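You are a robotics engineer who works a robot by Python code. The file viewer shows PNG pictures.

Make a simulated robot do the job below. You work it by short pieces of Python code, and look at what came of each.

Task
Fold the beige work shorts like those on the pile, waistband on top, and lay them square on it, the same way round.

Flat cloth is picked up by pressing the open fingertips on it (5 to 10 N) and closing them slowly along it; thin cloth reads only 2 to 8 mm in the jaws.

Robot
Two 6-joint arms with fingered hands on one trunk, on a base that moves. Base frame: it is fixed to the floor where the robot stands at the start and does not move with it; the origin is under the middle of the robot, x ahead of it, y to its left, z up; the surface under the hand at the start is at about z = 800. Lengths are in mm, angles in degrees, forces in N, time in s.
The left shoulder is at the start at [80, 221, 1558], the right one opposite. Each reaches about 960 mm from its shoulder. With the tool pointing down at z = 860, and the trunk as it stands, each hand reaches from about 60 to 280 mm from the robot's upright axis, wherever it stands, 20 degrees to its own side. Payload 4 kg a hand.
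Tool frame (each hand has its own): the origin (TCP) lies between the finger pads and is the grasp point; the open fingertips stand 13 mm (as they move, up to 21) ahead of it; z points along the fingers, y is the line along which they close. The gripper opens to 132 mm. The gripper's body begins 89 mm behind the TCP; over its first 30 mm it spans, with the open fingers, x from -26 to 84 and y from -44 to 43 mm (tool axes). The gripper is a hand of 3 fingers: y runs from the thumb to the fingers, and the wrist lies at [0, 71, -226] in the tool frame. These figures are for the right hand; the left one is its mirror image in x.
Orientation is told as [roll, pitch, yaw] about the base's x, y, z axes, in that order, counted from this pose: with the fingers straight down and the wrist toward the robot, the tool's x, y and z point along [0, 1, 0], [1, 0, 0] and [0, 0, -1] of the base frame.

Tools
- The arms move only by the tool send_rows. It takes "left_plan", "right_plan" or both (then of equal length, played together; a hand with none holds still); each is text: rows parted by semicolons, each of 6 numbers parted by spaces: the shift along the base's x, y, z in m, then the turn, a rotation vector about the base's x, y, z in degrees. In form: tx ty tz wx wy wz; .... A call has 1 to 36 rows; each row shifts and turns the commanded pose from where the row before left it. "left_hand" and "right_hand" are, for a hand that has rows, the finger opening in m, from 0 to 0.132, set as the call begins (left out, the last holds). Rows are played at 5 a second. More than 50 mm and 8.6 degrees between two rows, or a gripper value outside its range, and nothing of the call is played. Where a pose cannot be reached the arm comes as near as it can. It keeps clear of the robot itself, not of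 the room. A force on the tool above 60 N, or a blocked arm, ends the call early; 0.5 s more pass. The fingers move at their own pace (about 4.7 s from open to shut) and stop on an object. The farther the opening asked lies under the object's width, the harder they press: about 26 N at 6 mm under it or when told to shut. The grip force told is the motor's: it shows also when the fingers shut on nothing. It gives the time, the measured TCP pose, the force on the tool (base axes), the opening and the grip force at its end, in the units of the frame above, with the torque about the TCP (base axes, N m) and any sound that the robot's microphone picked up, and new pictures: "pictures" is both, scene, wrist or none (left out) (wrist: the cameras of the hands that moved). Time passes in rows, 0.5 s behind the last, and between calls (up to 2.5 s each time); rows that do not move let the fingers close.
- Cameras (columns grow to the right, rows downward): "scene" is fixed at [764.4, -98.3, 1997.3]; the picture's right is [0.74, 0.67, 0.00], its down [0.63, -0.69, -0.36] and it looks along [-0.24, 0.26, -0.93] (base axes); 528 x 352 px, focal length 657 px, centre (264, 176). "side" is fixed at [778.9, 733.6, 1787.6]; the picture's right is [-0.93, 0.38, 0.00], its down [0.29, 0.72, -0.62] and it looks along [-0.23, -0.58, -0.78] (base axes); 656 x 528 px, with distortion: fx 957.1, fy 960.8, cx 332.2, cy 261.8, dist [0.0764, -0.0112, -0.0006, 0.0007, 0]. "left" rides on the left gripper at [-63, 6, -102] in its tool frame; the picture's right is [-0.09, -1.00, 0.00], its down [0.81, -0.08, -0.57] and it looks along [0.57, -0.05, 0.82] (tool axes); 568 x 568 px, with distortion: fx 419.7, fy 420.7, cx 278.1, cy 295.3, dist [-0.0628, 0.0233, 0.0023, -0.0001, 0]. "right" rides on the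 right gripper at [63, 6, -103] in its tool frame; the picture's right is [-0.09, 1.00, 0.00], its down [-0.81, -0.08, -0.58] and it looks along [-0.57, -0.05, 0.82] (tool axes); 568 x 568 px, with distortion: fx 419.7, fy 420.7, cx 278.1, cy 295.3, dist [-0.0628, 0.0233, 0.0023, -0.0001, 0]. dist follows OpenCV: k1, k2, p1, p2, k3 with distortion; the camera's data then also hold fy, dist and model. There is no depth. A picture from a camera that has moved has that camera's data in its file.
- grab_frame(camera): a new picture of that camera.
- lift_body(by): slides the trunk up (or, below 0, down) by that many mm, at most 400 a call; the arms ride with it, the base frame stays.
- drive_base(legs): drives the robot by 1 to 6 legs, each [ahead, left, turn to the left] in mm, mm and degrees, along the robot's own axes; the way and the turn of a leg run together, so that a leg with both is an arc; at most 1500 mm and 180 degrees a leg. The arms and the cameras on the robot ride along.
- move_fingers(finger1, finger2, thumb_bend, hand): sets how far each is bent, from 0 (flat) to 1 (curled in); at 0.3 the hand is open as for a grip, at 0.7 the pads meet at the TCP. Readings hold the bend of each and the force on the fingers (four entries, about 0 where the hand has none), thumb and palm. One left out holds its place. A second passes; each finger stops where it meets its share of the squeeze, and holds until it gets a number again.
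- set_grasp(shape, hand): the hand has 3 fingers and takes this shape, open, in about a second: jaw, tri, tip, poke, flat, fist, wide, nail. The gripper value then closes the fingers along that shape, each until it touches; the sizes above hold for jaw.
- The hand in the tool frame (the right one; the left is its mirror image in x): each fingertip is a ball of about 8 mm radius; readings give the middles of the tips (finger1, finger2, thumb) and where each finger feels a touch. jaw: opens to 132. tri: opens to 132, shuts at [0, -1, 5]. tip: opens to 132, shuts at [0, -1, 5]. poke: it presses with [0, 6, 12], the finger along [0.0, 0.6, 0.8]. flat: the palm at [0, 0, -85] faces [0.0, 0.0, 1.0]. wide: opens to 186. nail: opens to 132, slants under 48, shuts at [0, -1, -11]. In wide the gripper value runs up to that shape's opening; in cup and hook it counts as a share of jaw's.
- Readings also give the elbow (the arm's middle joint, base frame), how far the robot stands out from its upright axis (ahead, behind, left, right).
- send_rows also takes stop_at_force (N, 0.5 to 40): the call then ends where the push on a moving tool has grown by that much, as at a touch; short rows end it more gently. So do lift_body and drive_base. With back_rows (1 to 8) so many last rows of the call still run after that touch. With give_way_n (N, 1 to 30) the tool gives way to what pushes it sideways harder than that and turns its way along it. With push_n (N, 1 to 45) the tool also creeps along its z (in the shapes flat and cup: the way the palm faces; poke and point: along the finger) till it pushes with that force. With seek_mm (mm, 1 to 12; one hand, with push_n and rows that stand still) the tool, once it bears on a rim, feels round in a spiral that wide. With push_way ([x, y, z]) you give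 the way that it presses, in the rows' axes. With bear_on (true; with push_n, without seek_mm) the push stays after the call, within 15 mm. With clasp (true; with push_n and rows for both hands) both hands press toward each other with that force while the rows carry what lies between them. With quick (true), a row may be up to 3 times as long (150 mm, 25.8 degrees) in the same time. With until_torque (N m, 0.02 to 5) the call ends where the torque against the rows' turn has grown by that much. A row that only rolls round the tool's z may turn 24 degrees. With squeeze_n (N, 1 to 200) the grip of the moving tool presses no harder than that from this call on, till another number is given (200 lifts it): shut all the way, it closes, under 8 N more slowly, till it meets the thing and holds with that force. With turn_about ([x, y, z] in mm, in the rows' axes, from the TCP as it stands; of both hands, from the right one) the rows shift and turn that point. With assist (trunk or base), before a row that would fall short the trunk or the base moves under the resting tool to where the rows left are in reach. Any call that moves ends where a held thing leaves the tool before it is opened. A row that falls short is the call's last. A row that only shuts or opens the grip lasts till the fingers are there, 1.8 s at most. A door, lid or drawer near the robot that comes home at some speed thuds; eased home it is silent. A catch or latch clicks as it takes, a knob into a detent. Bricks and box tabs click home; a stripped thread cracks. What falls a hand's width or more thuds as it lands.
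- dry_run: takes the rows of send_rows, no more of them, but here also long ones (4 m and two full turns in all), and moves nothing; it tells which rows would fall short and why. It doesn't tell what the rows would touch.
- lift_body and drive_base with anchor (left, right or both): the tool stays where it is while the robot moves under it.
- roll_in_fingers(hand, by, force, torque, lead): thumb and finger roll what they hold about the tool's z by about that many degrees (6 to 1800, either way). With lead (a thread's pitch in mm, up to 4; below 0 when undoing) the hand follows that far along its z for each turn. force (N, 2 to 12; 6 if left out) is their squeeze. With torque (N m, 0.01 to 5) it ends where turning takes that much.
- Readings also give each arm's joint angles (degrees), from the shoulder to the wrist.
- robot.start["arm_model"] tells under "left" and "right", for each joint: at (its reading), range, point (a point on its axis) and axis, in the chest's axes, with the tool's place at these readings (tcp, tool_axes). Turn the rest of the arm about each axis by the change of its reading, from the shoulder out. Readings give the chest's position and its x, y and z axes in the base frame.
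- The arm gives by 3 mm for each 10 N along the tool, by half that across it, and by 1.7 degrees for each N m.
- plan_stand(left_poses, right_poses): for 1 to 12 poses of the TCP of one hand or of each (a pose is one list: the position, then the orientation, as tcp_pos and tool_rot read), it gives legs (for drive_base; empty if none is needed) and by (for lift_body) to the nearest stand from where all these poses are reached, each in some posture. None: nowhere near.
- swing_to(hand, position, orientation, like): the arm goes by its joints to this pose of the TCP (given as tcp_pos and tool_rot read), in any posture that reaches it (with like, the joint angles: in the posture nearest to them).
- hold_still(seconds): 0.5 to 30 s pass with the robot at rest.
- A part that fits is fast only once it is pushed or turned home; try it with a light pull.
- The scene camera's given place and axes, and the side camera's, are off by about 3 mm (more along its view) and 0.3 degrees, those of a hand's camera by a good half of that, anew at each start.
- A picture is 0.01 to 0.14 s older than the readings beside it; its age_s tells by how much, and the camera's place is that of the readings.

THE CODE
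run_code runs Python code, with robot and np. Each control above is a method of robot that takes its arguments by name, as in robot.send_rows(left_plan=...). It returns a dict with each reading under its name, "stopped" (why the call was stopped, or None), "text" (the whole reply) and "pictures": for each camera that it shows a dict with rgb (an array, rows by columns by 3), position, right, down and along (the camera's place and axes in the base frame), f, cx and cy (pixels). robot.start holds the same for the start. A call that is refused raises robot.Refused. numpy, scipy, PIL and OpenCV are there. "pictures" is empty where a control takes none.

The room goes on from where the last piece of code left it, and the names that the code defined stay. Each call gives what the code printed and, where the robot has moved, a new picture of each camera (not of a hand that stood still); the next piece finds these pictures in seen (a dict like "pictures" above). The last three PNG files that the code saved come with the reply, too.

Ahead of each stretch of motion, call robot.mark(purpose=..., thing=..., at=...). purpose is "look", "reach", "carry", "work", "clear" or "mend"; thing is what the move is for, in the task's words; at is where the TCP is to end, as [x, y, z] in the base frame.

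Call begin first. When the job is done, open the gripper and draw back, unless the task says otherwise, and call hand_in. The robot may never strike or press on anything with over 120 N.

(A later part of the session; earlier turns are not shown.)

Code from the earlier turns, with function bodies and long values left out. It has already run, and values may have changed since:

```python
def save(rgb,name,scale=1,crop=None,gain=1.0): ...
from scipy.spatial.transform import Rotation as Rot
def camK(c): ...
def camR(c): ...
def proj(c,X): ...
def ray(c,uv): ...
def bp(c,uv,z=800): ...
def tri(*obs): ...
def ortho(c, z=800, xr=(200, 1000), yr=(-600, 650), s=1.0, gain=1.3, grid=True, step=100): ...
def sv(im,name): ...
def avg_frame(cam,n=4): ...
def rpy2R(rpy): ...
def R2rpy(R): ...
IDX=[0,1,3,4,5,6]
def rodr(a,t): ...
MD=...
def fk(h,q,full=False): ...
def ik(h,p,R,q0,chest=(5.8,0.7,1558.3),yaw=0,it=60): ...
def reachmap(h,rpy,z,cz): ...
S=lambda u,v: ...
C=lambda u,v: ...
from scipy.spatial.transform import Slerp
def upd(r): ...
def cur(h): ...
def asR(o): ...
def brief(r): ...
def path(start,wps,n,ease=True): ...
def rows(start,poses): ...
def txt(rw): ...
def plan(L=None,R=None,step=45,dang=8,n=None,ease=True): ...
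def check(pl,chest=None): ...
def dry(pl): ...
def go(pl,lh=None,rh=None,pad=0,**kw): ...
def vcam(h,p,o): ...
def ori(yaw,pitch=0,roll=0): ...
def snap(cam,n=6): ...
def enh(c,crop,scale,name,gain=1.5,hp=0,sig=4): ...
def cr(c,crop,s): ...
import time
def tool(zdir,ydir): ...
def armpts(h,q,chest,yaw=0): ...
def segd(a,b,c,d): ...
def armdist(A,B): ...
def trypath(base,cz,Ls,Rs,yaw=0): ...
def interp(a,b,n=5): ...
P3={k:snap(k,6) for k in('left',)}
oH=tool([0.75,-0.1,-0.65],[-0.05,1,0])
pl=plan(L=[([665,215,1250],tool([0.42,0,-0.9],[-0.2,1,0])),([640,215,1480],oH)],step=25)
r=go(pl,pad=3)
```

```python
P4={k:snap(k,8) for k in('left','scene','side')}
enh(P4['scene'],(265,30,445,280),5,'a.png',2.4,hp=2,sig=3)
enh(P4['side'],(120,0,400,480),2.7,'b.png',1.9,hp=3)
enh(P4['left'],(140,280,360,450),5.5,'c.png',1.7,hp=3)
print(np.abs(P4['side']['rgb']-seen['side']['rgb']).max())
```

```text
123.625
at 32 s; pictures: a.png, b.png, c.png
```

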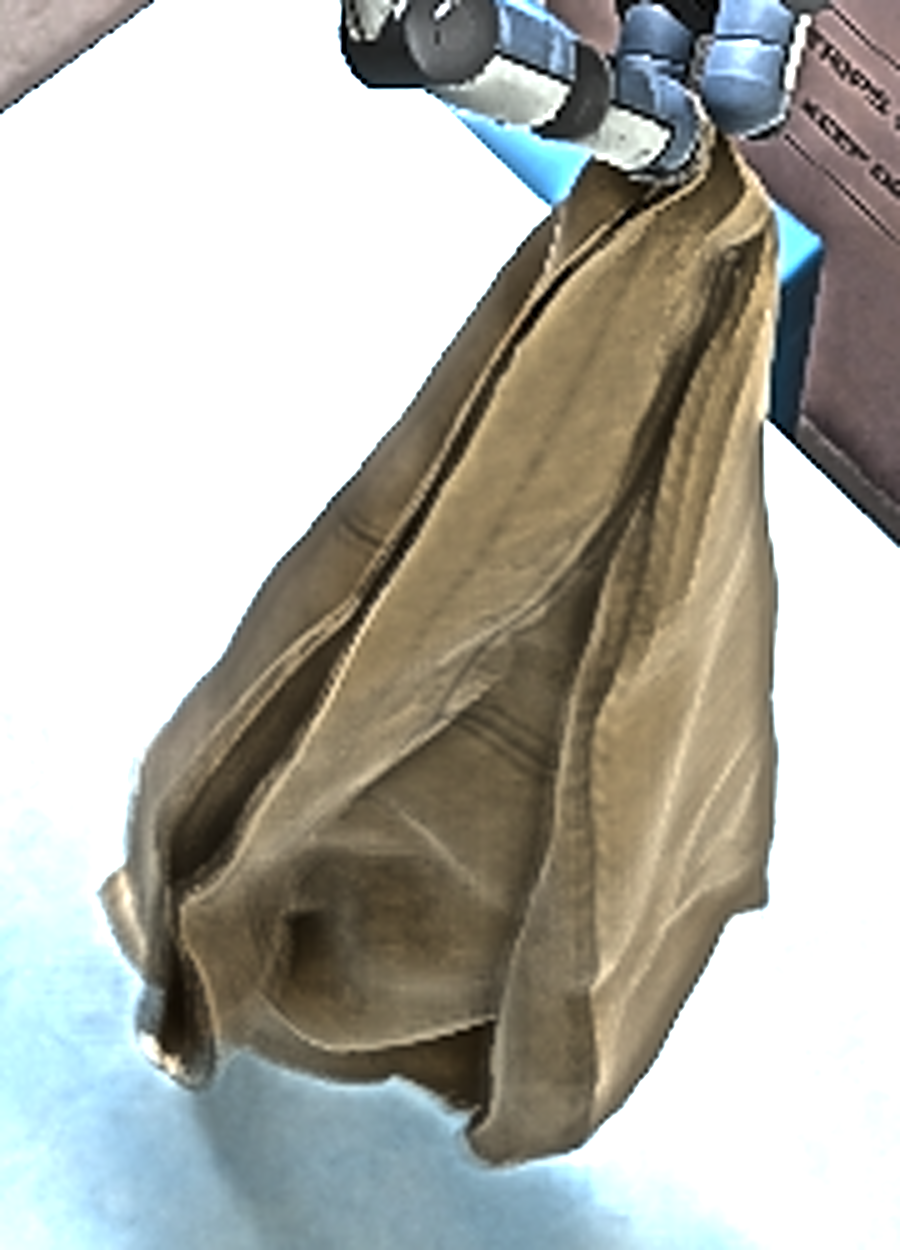

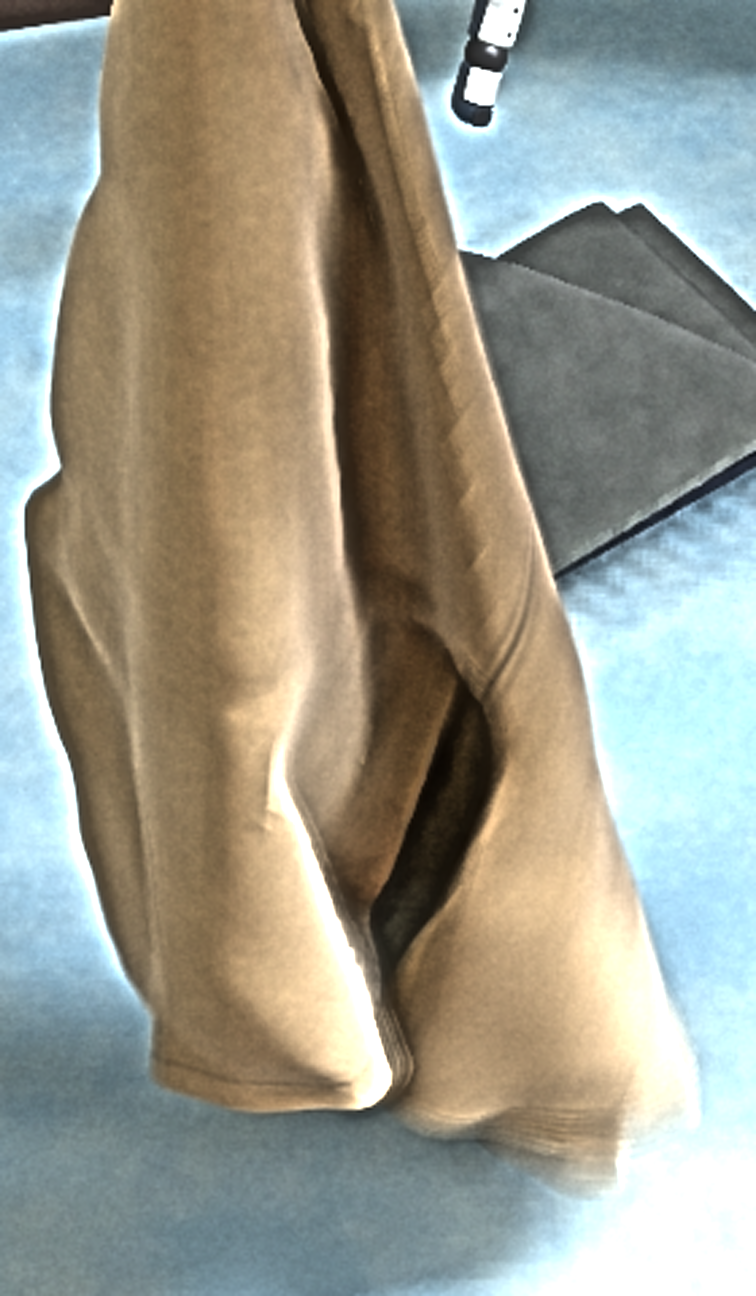

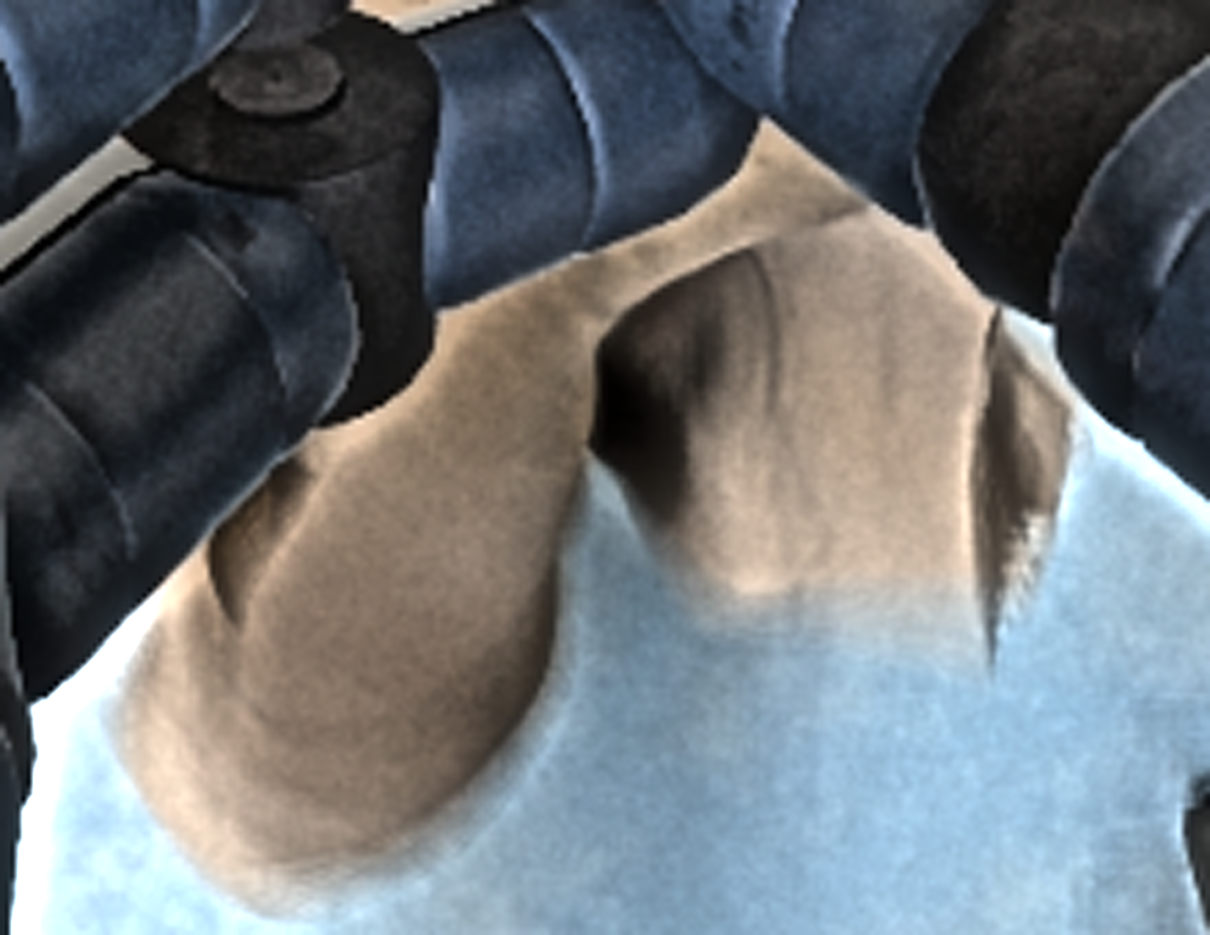

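```python
P4={k:snap(k,3) for k in('left','scene','side')}
enh(P4['scene'],(270,150,400,280),9,'a.png',2.4,hp=1,sig=3)
enh(P4['side'],(120,0,400,480),2.7,'b.png',1.9,hp=3)
enh(P4['left'],(140,280,360,450),5.5,'c.png',1.7,hp=3)
```

```text
at 35 s; pictures: a.png, b.png, c.png
```

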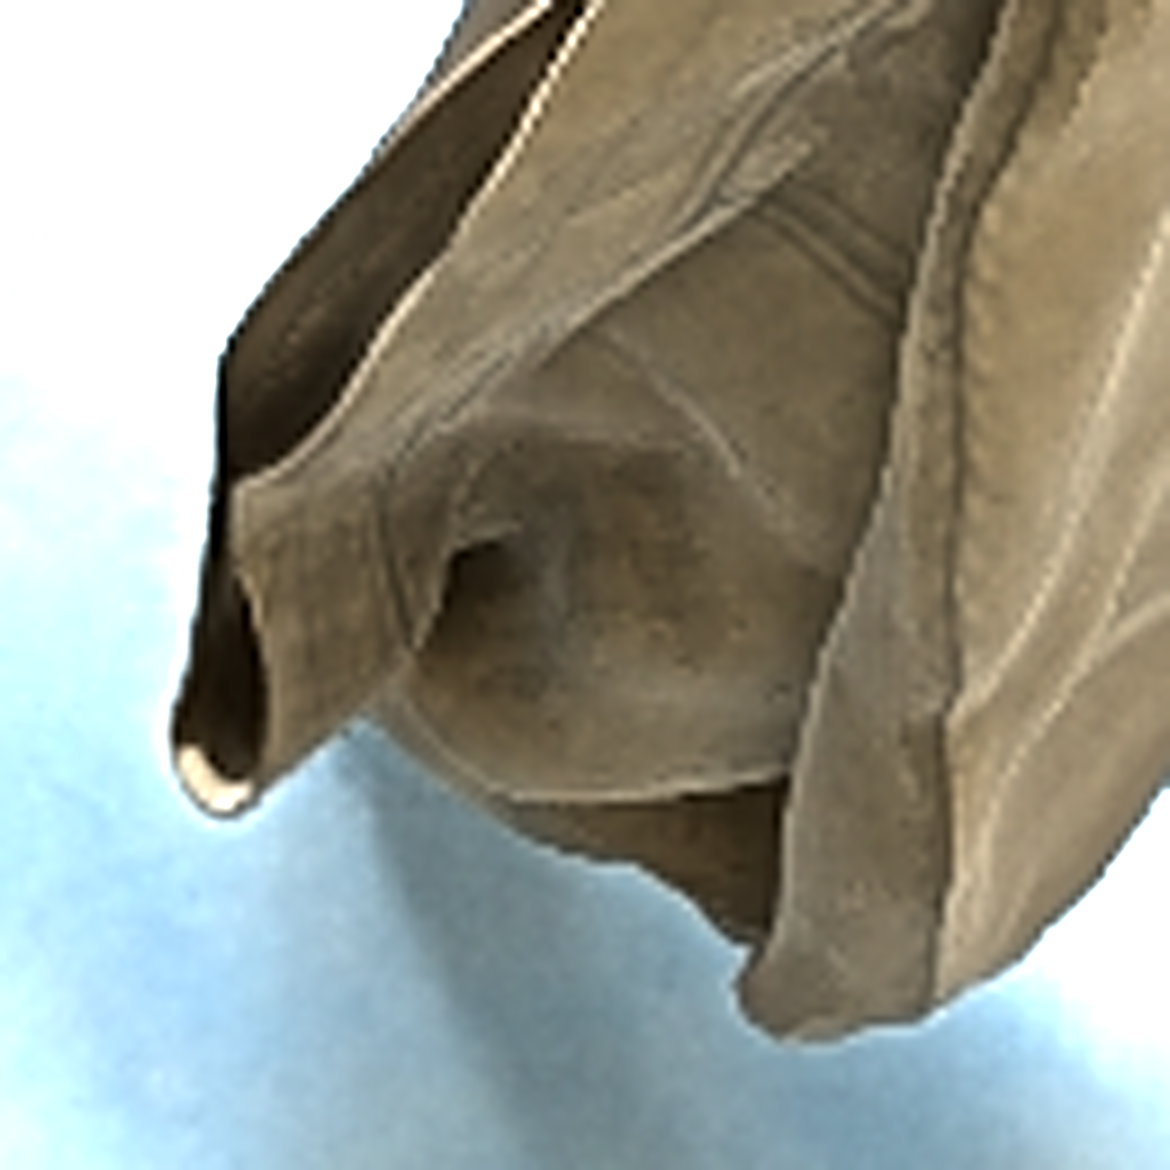

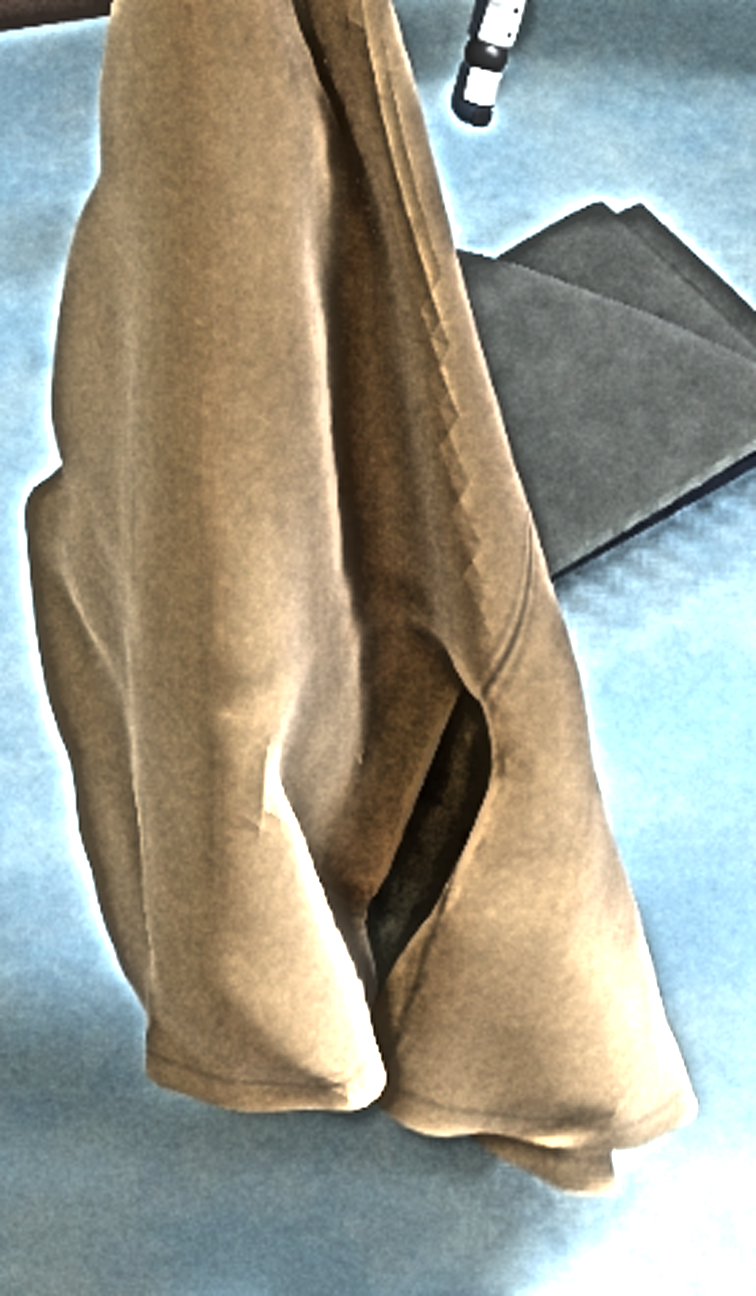

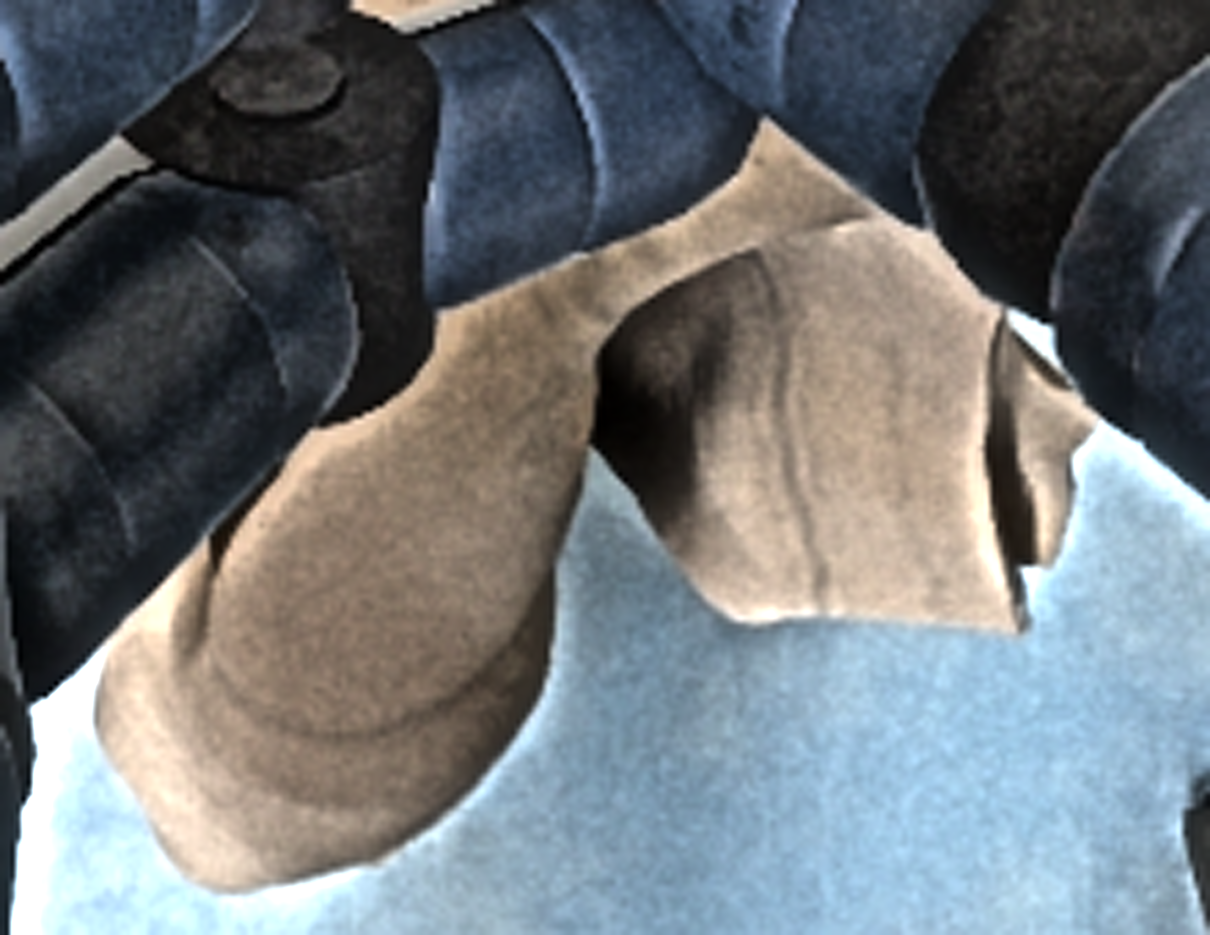

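```python
Cs=cr(P4['scene'],(270,150),9); Lh=cr(P4['left'],(140,280),5.5)
A=cur('left')[0]
for uv in [(215,800),(235,490),(225,360),(410,660)]:
    c,p=Cs(*uv)
    for z in (1200,1160,1120,1090):
        X=bp(c,p,z); print(uv,X,round(np.linalg.norm(X-A)),(proj(P4['left'],X)-[140,280])*5.5,(proj(P4['side'],X)-[120,0])*2.7)
print(tri(Cs(215,805),Lh(1045,565)), tri(Cs(225,360),Lh(1025,630)), tri(Cs(235,490),Lh(1095,420)))
```

```text
(215, 800) [ 641.8   90.5 1200. ] 308 [1206.   435.9] [226.4 285.3]
(215, 800) [ 635.6  100.  1160. ] 342 [1089.6  485.5] [264.3 386.3]
(215, 800) [ 629.5  109.5 1120. ] 377 [990.2 527.7] [299.9 481. ]
(215, 800) [ 624.9  116.6 1090. ] 404 [924.7 555.4] [325.1 548.3]
(235, 490) [ 613.7  126.5 1200. ] 297 [1013.   596.5] [341.8 333.3]
(235, 490) [ 606.1  137.8 1160. ] 333 [899.6 641.8] [382.3 436.6]
(235, 490) [ 598.6  149.1 1120. ] 370 [803.1 680.2] [420.2 533.6]
(235, 490) [ 592.9  157.5 1090. ] 399 [739.7 705.4] [447.3 602.6]
(225, 360) [ 599.6  140.3 1200. ] 294 [936.3 680.4] [396.4 349.3]
(225, 360) [ 591.4  152.3 1160. ] 331 [824.1 723.2] [438.1 453.4]
(225, 360) [ 583.1  164.2 1120. ] 370 [728.8 759.4] [477.2 551.2]
(225, 360) [ 576.9  173.2 1090. ] 399 [666.3 783.1] [505.  620.8]
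(410, 660) [ 648.5  124.3 1200. ] 296 [1021.7  394.2] [237.9 356.7]
(410, 660) [ 642.7  135.4 1160. ] 331 [910.2 445.5] [276.9 461.3]
(410, 660) [ 636.9  146.6 1120. ] 368 [815.1 489.2] [313.5 559.6]
(410, 660) [ 632.5  155.  1090. ] 396 [752.6 517.9] [339.5 629.6]
(array([ 626.9,  104. , 1133.2]), [3.953383200419906, 4.926880243871018]) (array([ 606.9,  132.2, 1228.5]), [1.1509563419986244, 1.6615466969379746]) (array([ 631.1,  119.4, 1241.3]), [8.736955309366559, 12.380394731025982])
at 35 s; pictures: none, as the robot has not moved
```

```python
B0=np.array([627,104,1135.])
oB=tool([0.35,0.9,-0.22],[0.93,-0.36,0])
pre=B0-110*oB[:,2]
pl=plan(R=[(pre,oB)]); check(pl)
d=robot.dry_run(right_plan=txt(pl['right'][1])); print(d['text'])
if 'would fall short' not in d['text']:
    robot.mark(purpose='reach',thing='other waistband corner of the beige work shorts',at=[630,120,1145])
    r=go(pl,rh=0.09)
```

```text
right rows 11 worst 0.5 at 0 q_end [   0.7   17.8    0.    77.7   81.6 -110.8   10.7]
every row is in reach
right fingertips at the last pose, as now bent (base frame): [[660.0, -16.0, 1170.0], [658.0, -21.0, 1147.0], [520.0, 35.0, 1158.0]]
time=38.8; stopped=None; left_tcp_pos=[640.5, 216.2, 1481.3]; left_tool_rot=[-49.3, 5.0, 86.7]; left_ft_force=[-2.3, -1.8, 0.1]; left_gripper_width=0.4; left_finger_force=26.1; left_joint angles=[12.7, 41.4, 0.0, 124.1, 60.1, -109.4, 108.4]; right_tcp_pos=[587.9, 4.8, 1159.7]; right_tool_rot=[77.3, 0.1, -21.4]; right_ft_force=[-2.1, 0.8, 2.6]; right_gripper_width=90.1; right_finger_force=0.1; right_joint angles=[0.7, 17.0, 0.0, 79.4, 82.1, -110.7, 11.4]; chest position=[4.9, 0.7, 1558.1]; robot x, y, heading=[-1.5, -1.5, 0.2]
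at 39 s; pictures: scene, right, side
```

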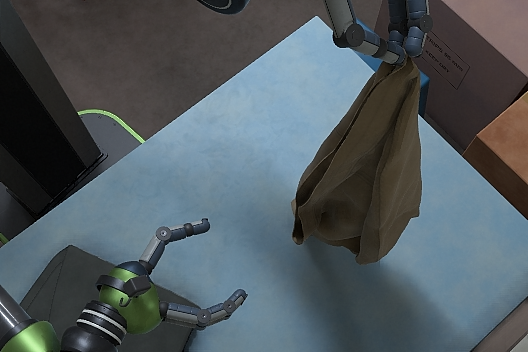

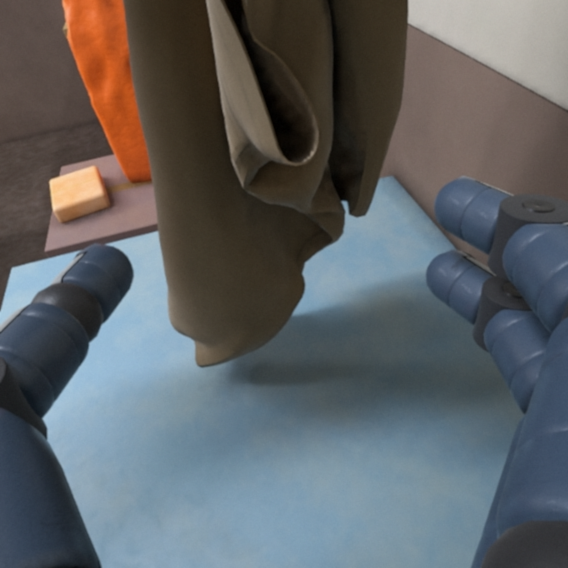

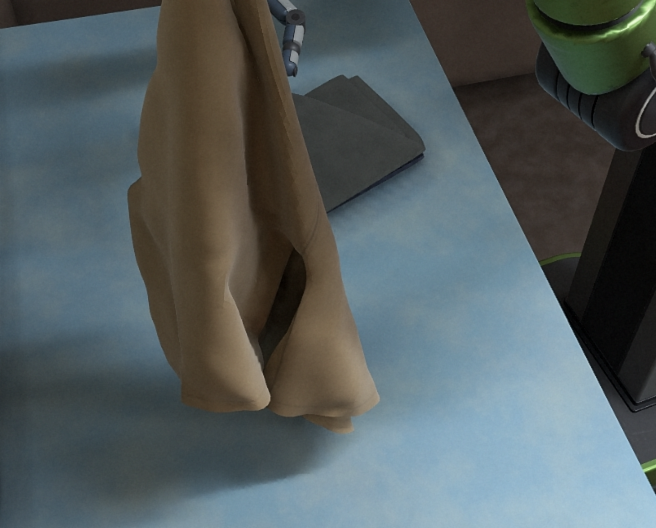

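```python
P5={k:snap(k,2) for k in('right','scene')}
enh(P5['right'],(180,0,380,260),5,'a.png',2.0,hp=2)
enh(P5['scene'],(270,150,400,280),9,'b.png',2.4,hp=1,sig=3)
```

```text
at 39 s; pictures: a.png, b.png
```

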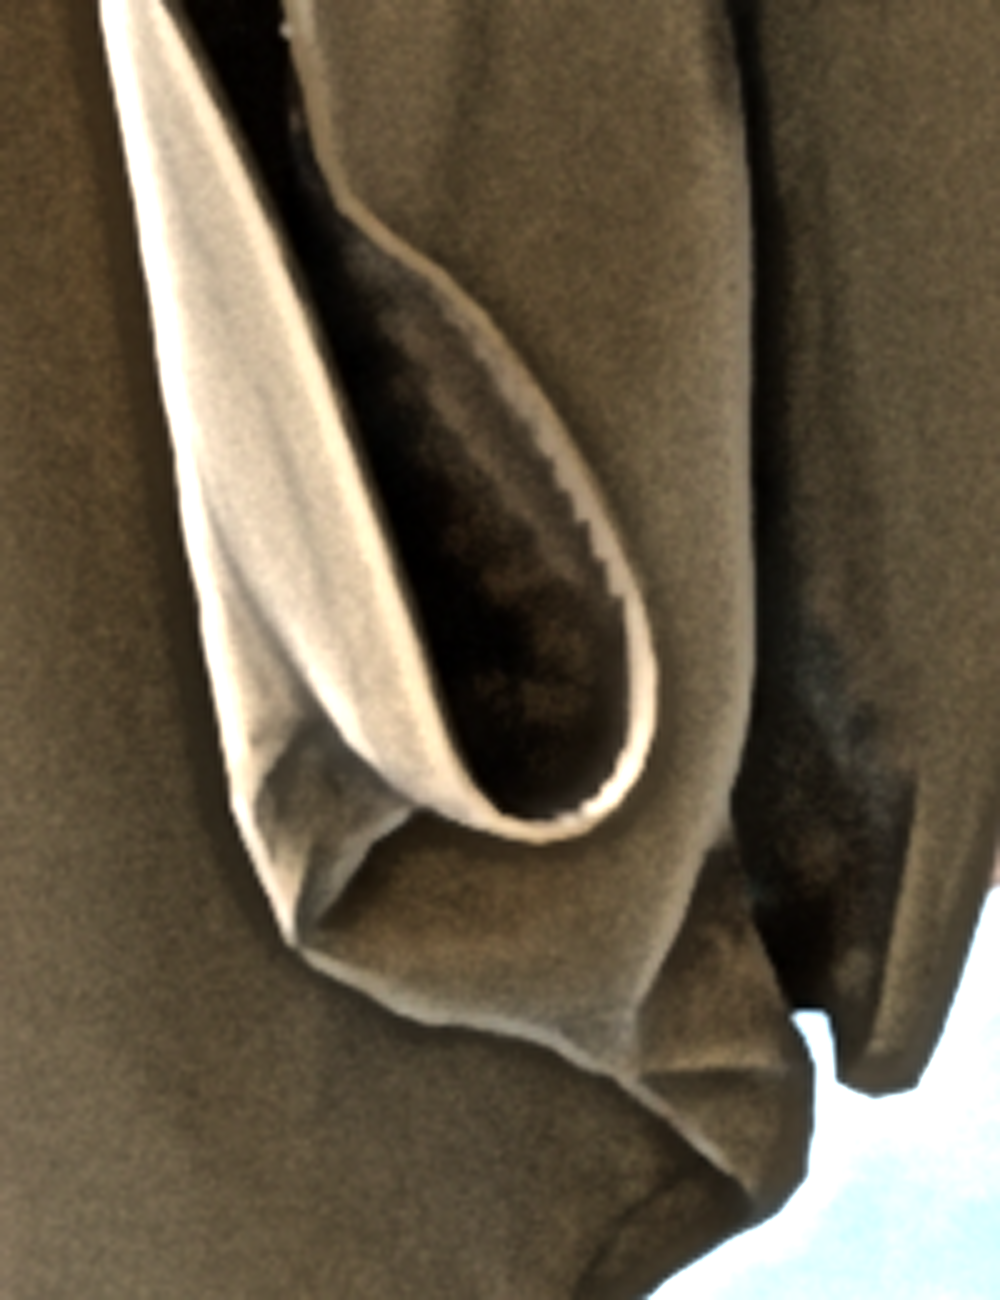

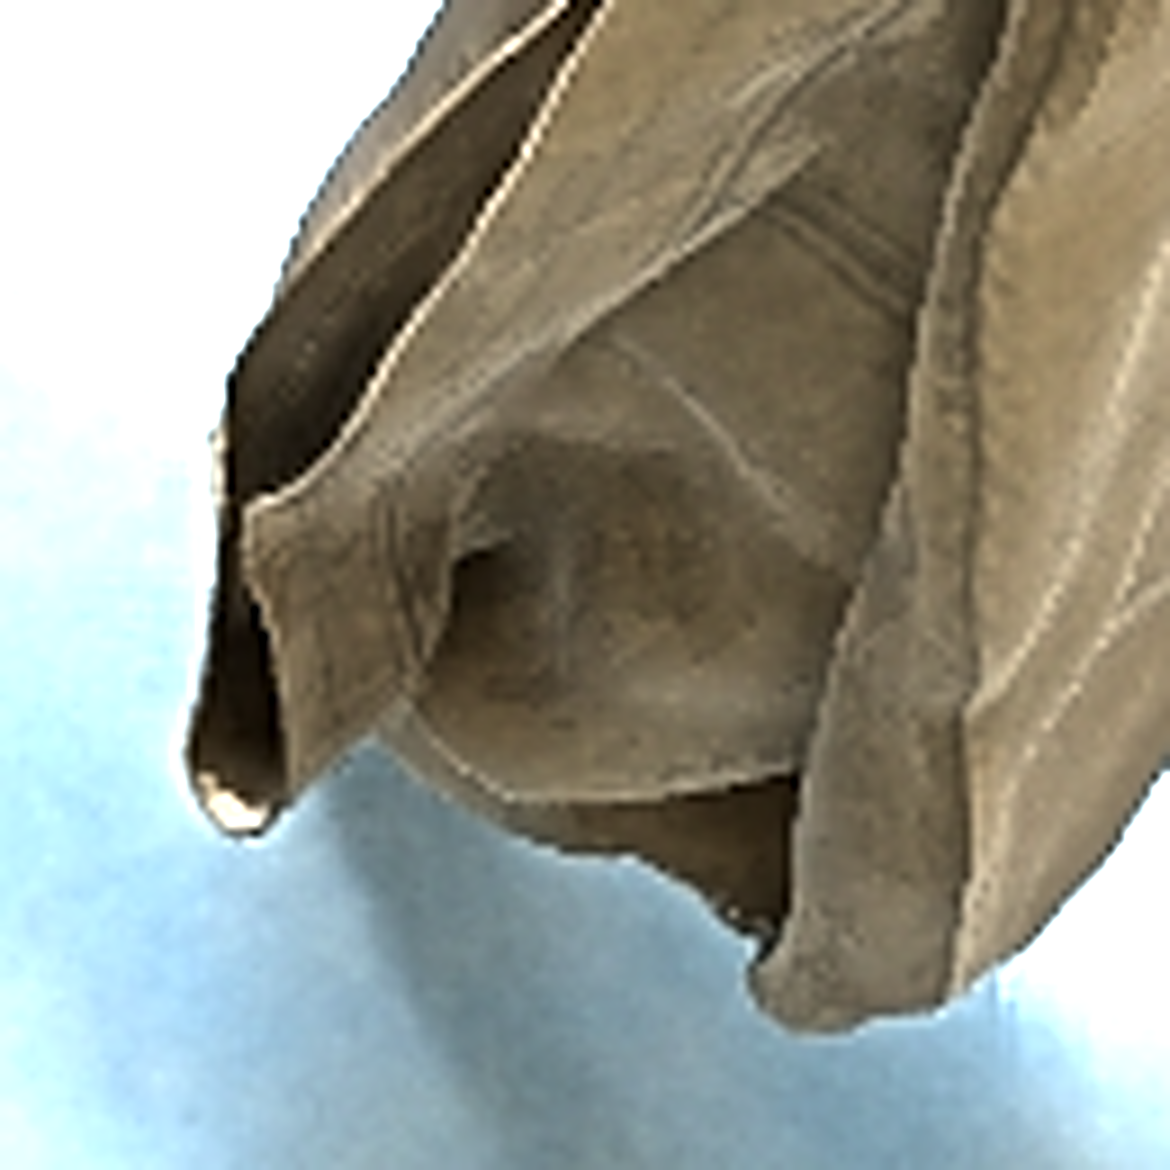

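```python
Cs=cr(P5['scene'],(270,150),9); Rh=cr(P5['right'],(180,0),5)
print('bottom',tri(Cs(235,825),Rh(560,838)))
print('kink',tri(Cs(248,510),Rh(335,195)))
print('right bulge',tri(Cs(285,740),Rh(650,660)))
print('left side',tri(Cs(190,750),Rh(450,740)))
print('band foot',tri(Cs(400,690),Rh(400,800)),tri(Cs(405,690),Rh(750,720)))
# where the side seam's loop ends, seen by the left camera too
c=snap('left',1); enh(c,(140,280,360,450),5.5,'c.png',1.7,hp=3)
```

```text
bottom (array([ 635. ,  107.4, 1125.3]), [0.11942731362137436, 0.3143246859243362])
kink (array([ 619.9,  126.7, 1187.4]), [4.298550205672443, 12.43365870803552])
right bulge (array([ 641.1,  113.7, 1142.9]), [5.651765836869805, 14.717379331781366])
left side (array([ 624.4,  108.2, 1139.5]), [0.1334512037777379, 0.3650325040906604])
band foot (array([ 633.7,  146.5, 1110.1]), [2.926303744398003, 6.656319287201821]) (array([ 653.1,  130.6, 1127.7]), [11.174159565644473, 26.617000412470517])
at 39 s; pictures: c.png
```

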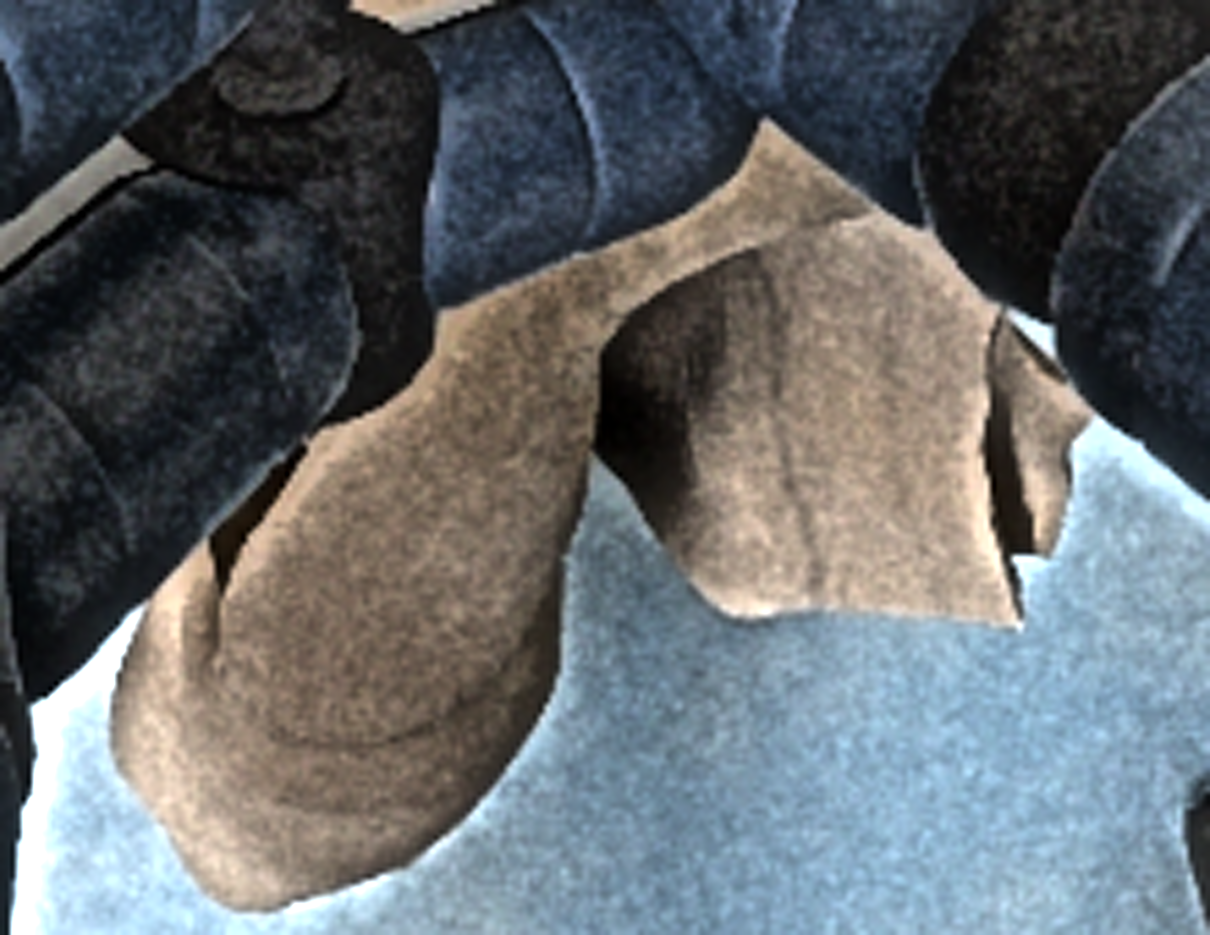

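```python
oB2=tool([0.27,0.93,-0.24],[0.96,-0.27,0.05])
pl=plan(R=[([633,127,1142],oB2)],step=30); check(pl)
r=go(pl,rh=0.06)
```

```text
right rows 6 worst 0.0 at 3 q_end [ -12.    32.6    0.    52.8   76.3 -101.6   -0.3]
time=41.5; stopped=None; left_tcp_pos=[640.8, 216.5, 1481.1]; left_tool_rot=[-49.3, 5.0, 86.7]; left_ft_force=[-2.5, -2.0, 0.2]; left_gripper_width=0.4; left_finger_force=26.2; left_joint angles=[12.7, 41.4, 0.0, 124.1, 60.1, -109.4, 108.4]; right_tcp_pos=[633.0, 126.8, 1141.3]; right_tool_rot=[75.8, -3.0, -15.3]; right_ft_force=[-2.9, 0.9, 2.9]; right_gripper_width=59.7; right_finger_force=0.1; right_joint angles=[-12.0, 31.7, 0.0, 55.2, 76.2, -102.0, 0.6]; chest position=[5.4, 1.1, 1558.1]; robot x, y, heading=[-1.5, -1.5, 0.2]
at 42 s; pictures: scene, right, side
```

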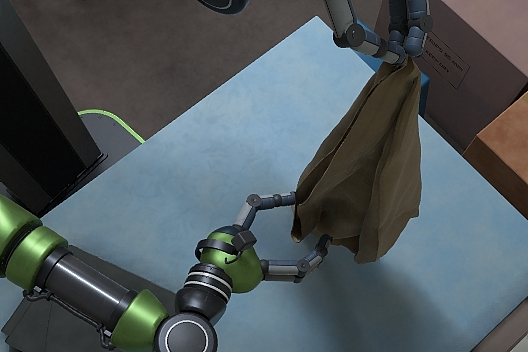

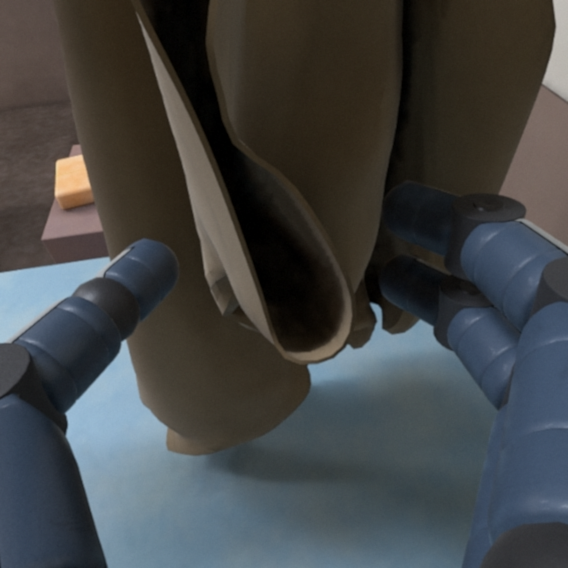

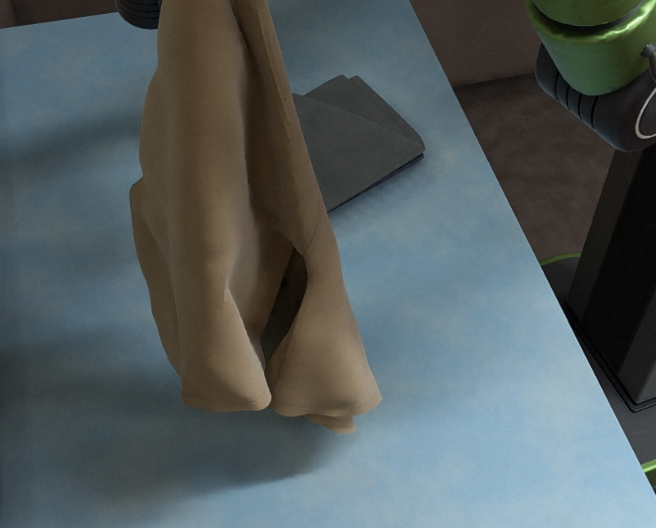

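```python
r=upd(robot.send_rows(right_plan=txt(np.zeros((10,6))),right_hand=0.0)); brief(r); print(r['right_fingertips'],r['right_finger forces'])
```

```text
time=46.7; stopped=None; left_tcp_pos=[640.8, 216.6, 1481.1]; left_tool_rot=[-49.3, 5.0, 86.7]; left_ft_force=[-2.1, -2.1, 0.0]; left_gripper_width=0.4; left_finger_force=26.1; left_joint angles=[12.7, 41.4, 0.0, 124.1, 60.1, -109.4, 108.4]; right_tcp_pos=[633.3, 126.5, 1141.2]; right_tool_rot=[75.8, -3.0, -15.3]; right_ft_force=[-2.5, 1.0, 2.8]; right_gripper_width=0.0; right_finger_force=26.1; right_joint angles=[-11.9, 31.7, 0.0, 55.1, 76.2, -102.0, 0.5]; chest position=[5.5, 1.2, 1558.1]; robot x, y, heading=[-1.5, -1.5, 0.2]
[[12.4, 5.9, 6.1], [-12.0, 6.2, 5.9], [0.1, -6.7, 5.2]] [0.0, 0.0, 0.0, 0.0, 0.0, 0.1]
at 47 s; pictures: scene, right, side
```

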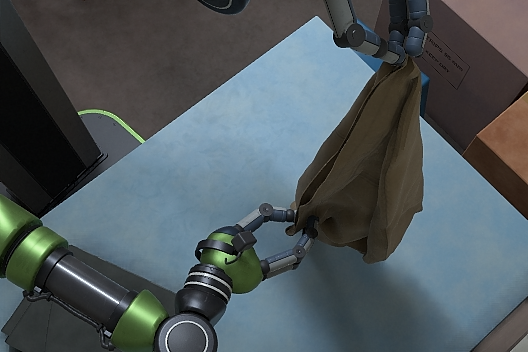

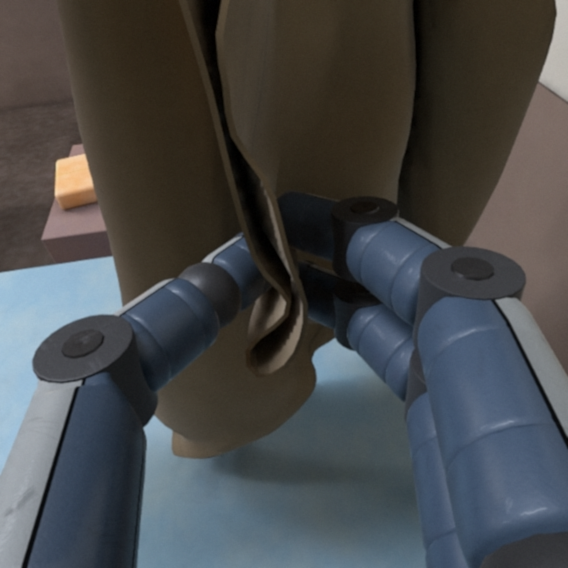

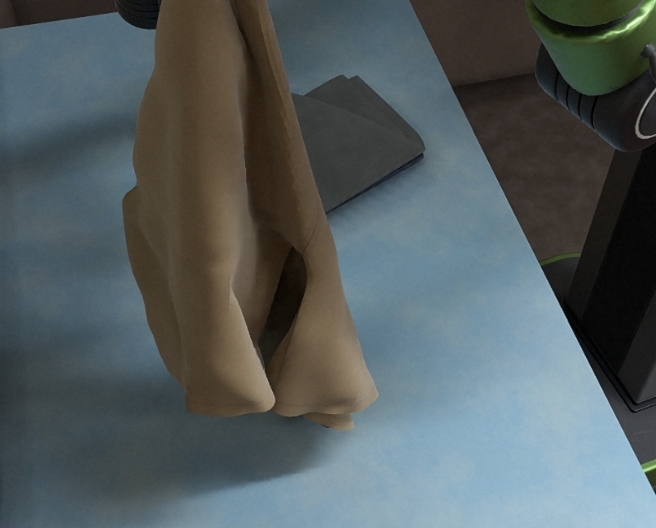

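```python
print('lowest hem',tri((seen['side'],(352,431)),(seen['right'],(174,455))))
LIM={h:MD[h]['rng'][IDX] for h in MD}
def evalpath(h,poses,ch,yaw,q0):
    q=np.array(q0,float); worst=0; marg=1e9; arms=[]; qs=[]
    for p,R in poses:
        q,e,a=ik(h,p,R,q,ch,yaw,it=25); worst=max(worst,e+3*a)
        m=np.minimum(q[IDX]-LIM[h][:,0],LIM[h][:,1]-q[IDX]); m[2]=min(q[3]-18,147-q[3]); marg=min(marg,m.min())
        arms.append(armpts(h,q,ch,yaw)); qs.append(q[IDX].copy())
    return worst,marg,arms,qs
hh=np.array([-0.125,0.992,0]); nn_=np.array([0.992,0.125,0]); up=np.array([0,0,1.])
Cg=np.array([541,226,0.])
def laypts(k,z0=1370,s0=-300):
    t=np.linspace(0,1,k); s=s0+(255-s0)*t; z=z0+(825-z0)*t
    return [Cg+hh*a+up*b for a,b in zip(s,z)]
def oriRight(tilt,fw):   # tool leans to the left by tilt and forward by fw
    z=-up*np.cos(np.radians(tilt))+hh*np.sin(np.radians(tilt)); y=-hh*np.cos(np.radians(tilt))-up*np.sin(np.radians(tilt))
    z=z*np.cos(np.radians(fw))+nn_*np.sin(np.radians(fw)); return tool(z,y)
def oriLeft(tilt,fw):    # tool leans to the right by tilt and forward by fw
    z=-up*np.cos(np.radians(tilt))-hh*np.sin(np.radians(tilt)); y=hh*np.cos(np.radians(tilt))-up*np.sin(np.radians(tilt))
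    z=z*np.cos(np.radians(fw))+nn_*np.sin(np.radians(fw)); return tool(z,y)
rng=np.random.default_rng(0); res=[]; t0=time.time()
pts=laypts(5)
while time.time()-t0<40:
    b=(rng.uniform(-80,10),rng.uniform(130,300)); yaw=rng.choice([0,0,-10,-20]); cz=rng.uniform(1400,1585)
    ch=(b[0]+4,b[1],cz)
    tr0,tr1,fr0,fr1=rng.uniform(0,80),rng.uniform(0,28),rng.uniform(0,70),rng.uniform(-10,20)
    tl0,tl1,fl0,fl1=rng.uniform(0,50),rng.uniform(-15,10),rng.uniform(20,70),rng.uniform(0,30)
    T=np.linspace(0,1,5)
    wl,ml,AL,ql=evalpath('left',[(p+nn_*176,oriLeft(tl0+(tl1-tl0)*t,fl0+(fl1-fl0)*t)) for p,t in zip(pts,T)],ch,yaw,[0,45,0,80,45,-75,75])
    if wl>2: continue
    wr,mr,AR,qr=evalpath('right',[(p-nn_*176,oriRight(tr0+(tr1-tr0)*t,fr0+(fr1-fr0)*t)) for p,t in zip(pts,T)],ch,yaw,[20,20,0,120,60,-100,90])
    if wr>2: continue
    d=min(armdist(a,c) for a,c in zip(AL,AR))
    res.append((min(ml,mr),d,b,yaw,cz,(tr0,tr1,fr0,fr1),(tl0,tl1,fl0,fl1)))
res.sort(key=lambda x:-min(x[0],(x[1]-170)/3)); print(len(res))
for x in res[:12]: print(round(x[0],1),round(x[1]),np.round(x[2]),x[3],round(x[4]),np.round(x[5]),np.round(x[6]))
```

```text
lowest hem (array([543. , 235.2, 784.2]), [6.793533760566735, 7.648727813387371])
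625
24.0 236 [-41. 275.] -20 1498 [66. 25. 65.  4.] [ 44. -13.  34.  13.]
19.9 233 [-10. 294.] -20 1547 [70. 16. 58.  9.] [37. -7. 48. 24.]
17.1 228 [-63. 250.] -10 1505 [67. 16. 50. 13.] [ 42. -11.  38.  28.]
21.5 220 [-79. 294.] -20 1501 [58. 12. 54.  7.] [26.  4. 48. 30.]
17.2 219 [-71. 237.] -20 1481 [76. 14. 30.  9.] [50.  9. 43. 23.]
15.8 222 [ -1. 218.] -10 1476 [67. 20. 25. 20.] [40.  0. 32.  6.]
19.9 217 [-33. 284.] -20 1520 [62. 17. 67.  5.] [ 3. -8. 22. 23.]
15.6 230 [  0. 289.] -20 1513 [67.  2. 48. 13.] [45.  6. 51.  5.]
14.5 227 [-61. 275.] 0 1401 [78. 22. 57. -7.] [33. -6. 42. 12.]
14.4 218 [-54. 266.] -20 1488 [48. 26. 38.  9.] [29. -2. 48. 15.]
14.4 241 [ -6. 292.] 0 1469 [76. 16. 49. 17.] [12.  0. 41. 10.]
13.6 214 [-19. 214.] -10 1538 [80. 25. 18. 19.] [  5. -13.  23.  28.]
at 47 s; pictures: none, as the robot has not moved
```

```python
bT=np.array([-45,265.]); yT=-12; czT=1490
ch=(bT[0]+4,bT[1],czT); pts=laypts(7); T=np.linspace(0,1,7)
best={}
for h,f,sg,q0,lo,hi in (('left',oriLeft,1,[0,45,0,80,45,-75,75],[0,-10,15,0],[45,10,60,25]),('right',oriRight,-1,[20,20,0,120,60,-100,90],[30,0,20,-5],[80,22,65,15])):
    out=[]
    for _ in range(350):
        x=rng.uniform(lo,hi)
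        w,m,A,qs=evalpath(h,[(p+sg*nn_*176,f(x[0]+(x[1]-x[0])*t,x[2]+(x[3]-x[2])*t)) for p,t in zip(pts,T)],ch,yT,q0)
        if w<2: out.append((min(m,16)-0.06*abs(x[0])-0.06*abs(x[2])-0.1*abs(x[1])-0.1*abs(x[3]),m,x,qs,A))
    out.sort(key=lambda a:-a[0]); best[h]=out[0]; print(h,out[0][1],out[0][2]); print(np.array(out[0][3]))
print([round(armdist(a,b)) for a,b in zip(best['left'][4],best['right'][4])])
Rz=lambda a:rodr(np.array([0,0,1.]),np.radians(a))
def torel(p,R):  # the pose, as it is with the robot still where it stands
    return Rz(-yT)@(p-np.array([bT[0],bT[1],czT]))+np.array([0,0,1558.]),Rz(-yT)@R
xl,xr=best['left'][2],best['right'][2]
sl=torel(pts[0]+nn_*176,oriLeft(xl[0],xl[2])); sr=torel(pts[0]-nn_*176,oriRight(xr[0],xr[2]))
print(sl[0],sr[0])
pl=plan(L=[sl],R=[sr],step=28); check(pl); dry(pl)
print([round(np.linalg.norm(a[0]-b[0])) for a,b in zip(pl['left'][0],pl['right'][0])])
```

```text
left 16.197190866390123 [14.4  0.3 22.  19.2]
[[-23.1  78.7  34.2  27.1 -61.1 125.2]
 [-17.5  58.2  62.5  28.6 -72.4 124.6]
 [-11.   44.3  74.7  32.  -75.7 118.7]
 [ -3.5  33.7  78.8  35.9 -75.8 109.3]
 [  4.7  26.7  75.8  39.7 -74.1  96.6]
 [ 13.6  24.5  64.9  43.2 -70.9  81. ]
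 [ 22.6  30.1  40.5  47.2 -64.   60.5]]
right 16.213459247519012 [58.1  2.1 48.6 -0.5]
[[ 36.9  19.8 120.2 114.9 -89.6 118.4]
 [ 26.8   8.5 126.1 105.3 -97.3 111.1]
 [ 12.   -1.3 128.3  89.9 -98.8 102.4]
 [ -7.3  -6.9 124.6  72.2 -91.6  97.2]
 [-27.5  -5.3 113.4  56.7 -80.1  99.9]
 [-44.2   3.6  92.9  45.2 -69.7 107.1]
 [-56.   21.4  56.6  40.1 -57.3 111. ]]
[305, 275, 252, 235, 233, 212, 176]
[ 846.1 -141.8 1438. ] [ 513.7 -257.4 1438. ]
left rows 20 worst 0.1 at 18 q_end [-23.2  78.3   0.   35.2  26.9 -61.5 125.6]
right rows 20 worst 0.2 at 19 q_end [ 37.1  19.6   0.  120.4 115.1 -89.6 118.5]
every row is in reach
left fingertips at the last pose, as now bent (base frame): [[855.0, -131.0, 1438.0], [836.0, -143.0, 1430.0], [849.0, -147.0, 1438.0]]
right fingertips at the last pose, as now bent (base frame): [[528.0, -261.0, 1436.0], [508.0, -252.0, 1426.0], [515.0, -251.0, 1442.0]]
[345, 332, 317, 303, 291, 281, 272, 266, 263, 261, 263, 266, 273, 281, 291, 303, 317, 332, 345, 352]
at 47 s; pictures: scene, side
```

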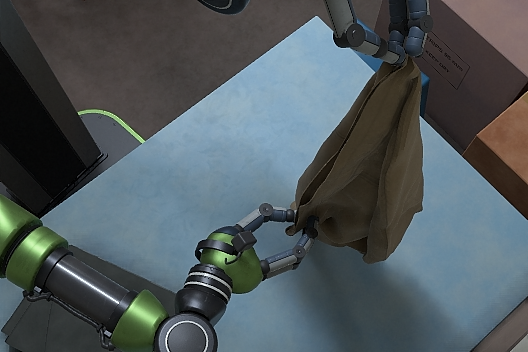

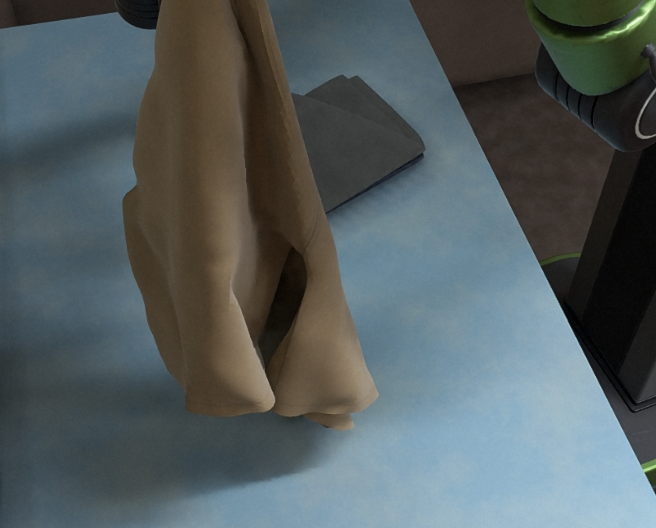

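```python
def smooth_t(n,ramp):
    k=np.arange(n)+0.5; v=np.minimum(1,np.minimum(k,n-k)/ramp); v=0.5-0.5*np.cos(np.pi*v)+0.02; return np.cumsum(v)/v.sum()
def fplan(n,ramp,L=None,R=None):
    out={}
    for h,f in(('left',L),('right',R)):
        if f is None: continue
        ps=[f(t) for t in smooth_t(n,ramp)]; rw=rows(cur(h),ps); out[h]=(ps,rw)
        print(h,'max step',round(np.linalg.norm(rw[:,:3],axis=1).max()*1000,1),round(np.linalg.norm(rw[:,3:],axis=1).max(),1))
    return out
def lin(a,b):
    s=Slerp([0,1],Rot.from_matrix(np.array([a[1],b[1]])))
    return lambda t:(np.array(a[0])+(np.array(b[0])-np.array(a[0]))*t,s(min(max(t,0),1)).as_matrix())
pl=fplan(22,6,L=lin(cur('left'),sl),R=lin(cur('right'),sr))
robot.mark(purpose='work',thing='beige work shorts: stretch the waistband level',at=[round(float(x)) for x in sr[0]])
r=go(pl); print(r['left_fingertips'],r['right_fingertips'])
```

```text
left max step 25.8 2.1
right max step 31.0 4.7
time=51.5; stopped=None; left_tcp_pos=[845.6, -145.7, 1438.1]; left_tool_rot=[-22.1, 14.4, 109.0]; left_ft_force=[-6.6, -3.7, 1.5]; left_gripper_width=0.4; left_finger_force=25.9; left_joint angles=[-23.4, 76.9, 0.0, 39.1, 26.3, -63.3, 126.6]; right_tcp_pos=[515.2, -259.0, 1438.1]; right_tool_rot=[48.4, 58.2, -71.0]; right_ft_force=[2.3, 1.9, 0.1]; right_gripper_width=0.0; right_finger_force=25.9; right_joint angles=[37.2, 19.7, 0.0, 121.2, 115.2, -89.4, 119.1]; chest position=[5.6, -2.4, 1558.1]; robot x, y, heading=[-1.5, -1.5, 0.2]
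[[-11.5, 9.0, 4.7], [12.1, 5.1, 4.0], [-0.4, -4.3, 2.4]] [[12.4, 5.9, 6.1], [-12.0, 6.2, 5.9], [-0.6, -7.5, 3.7]]
at 52 s; pictures: scene, right, left, side
```

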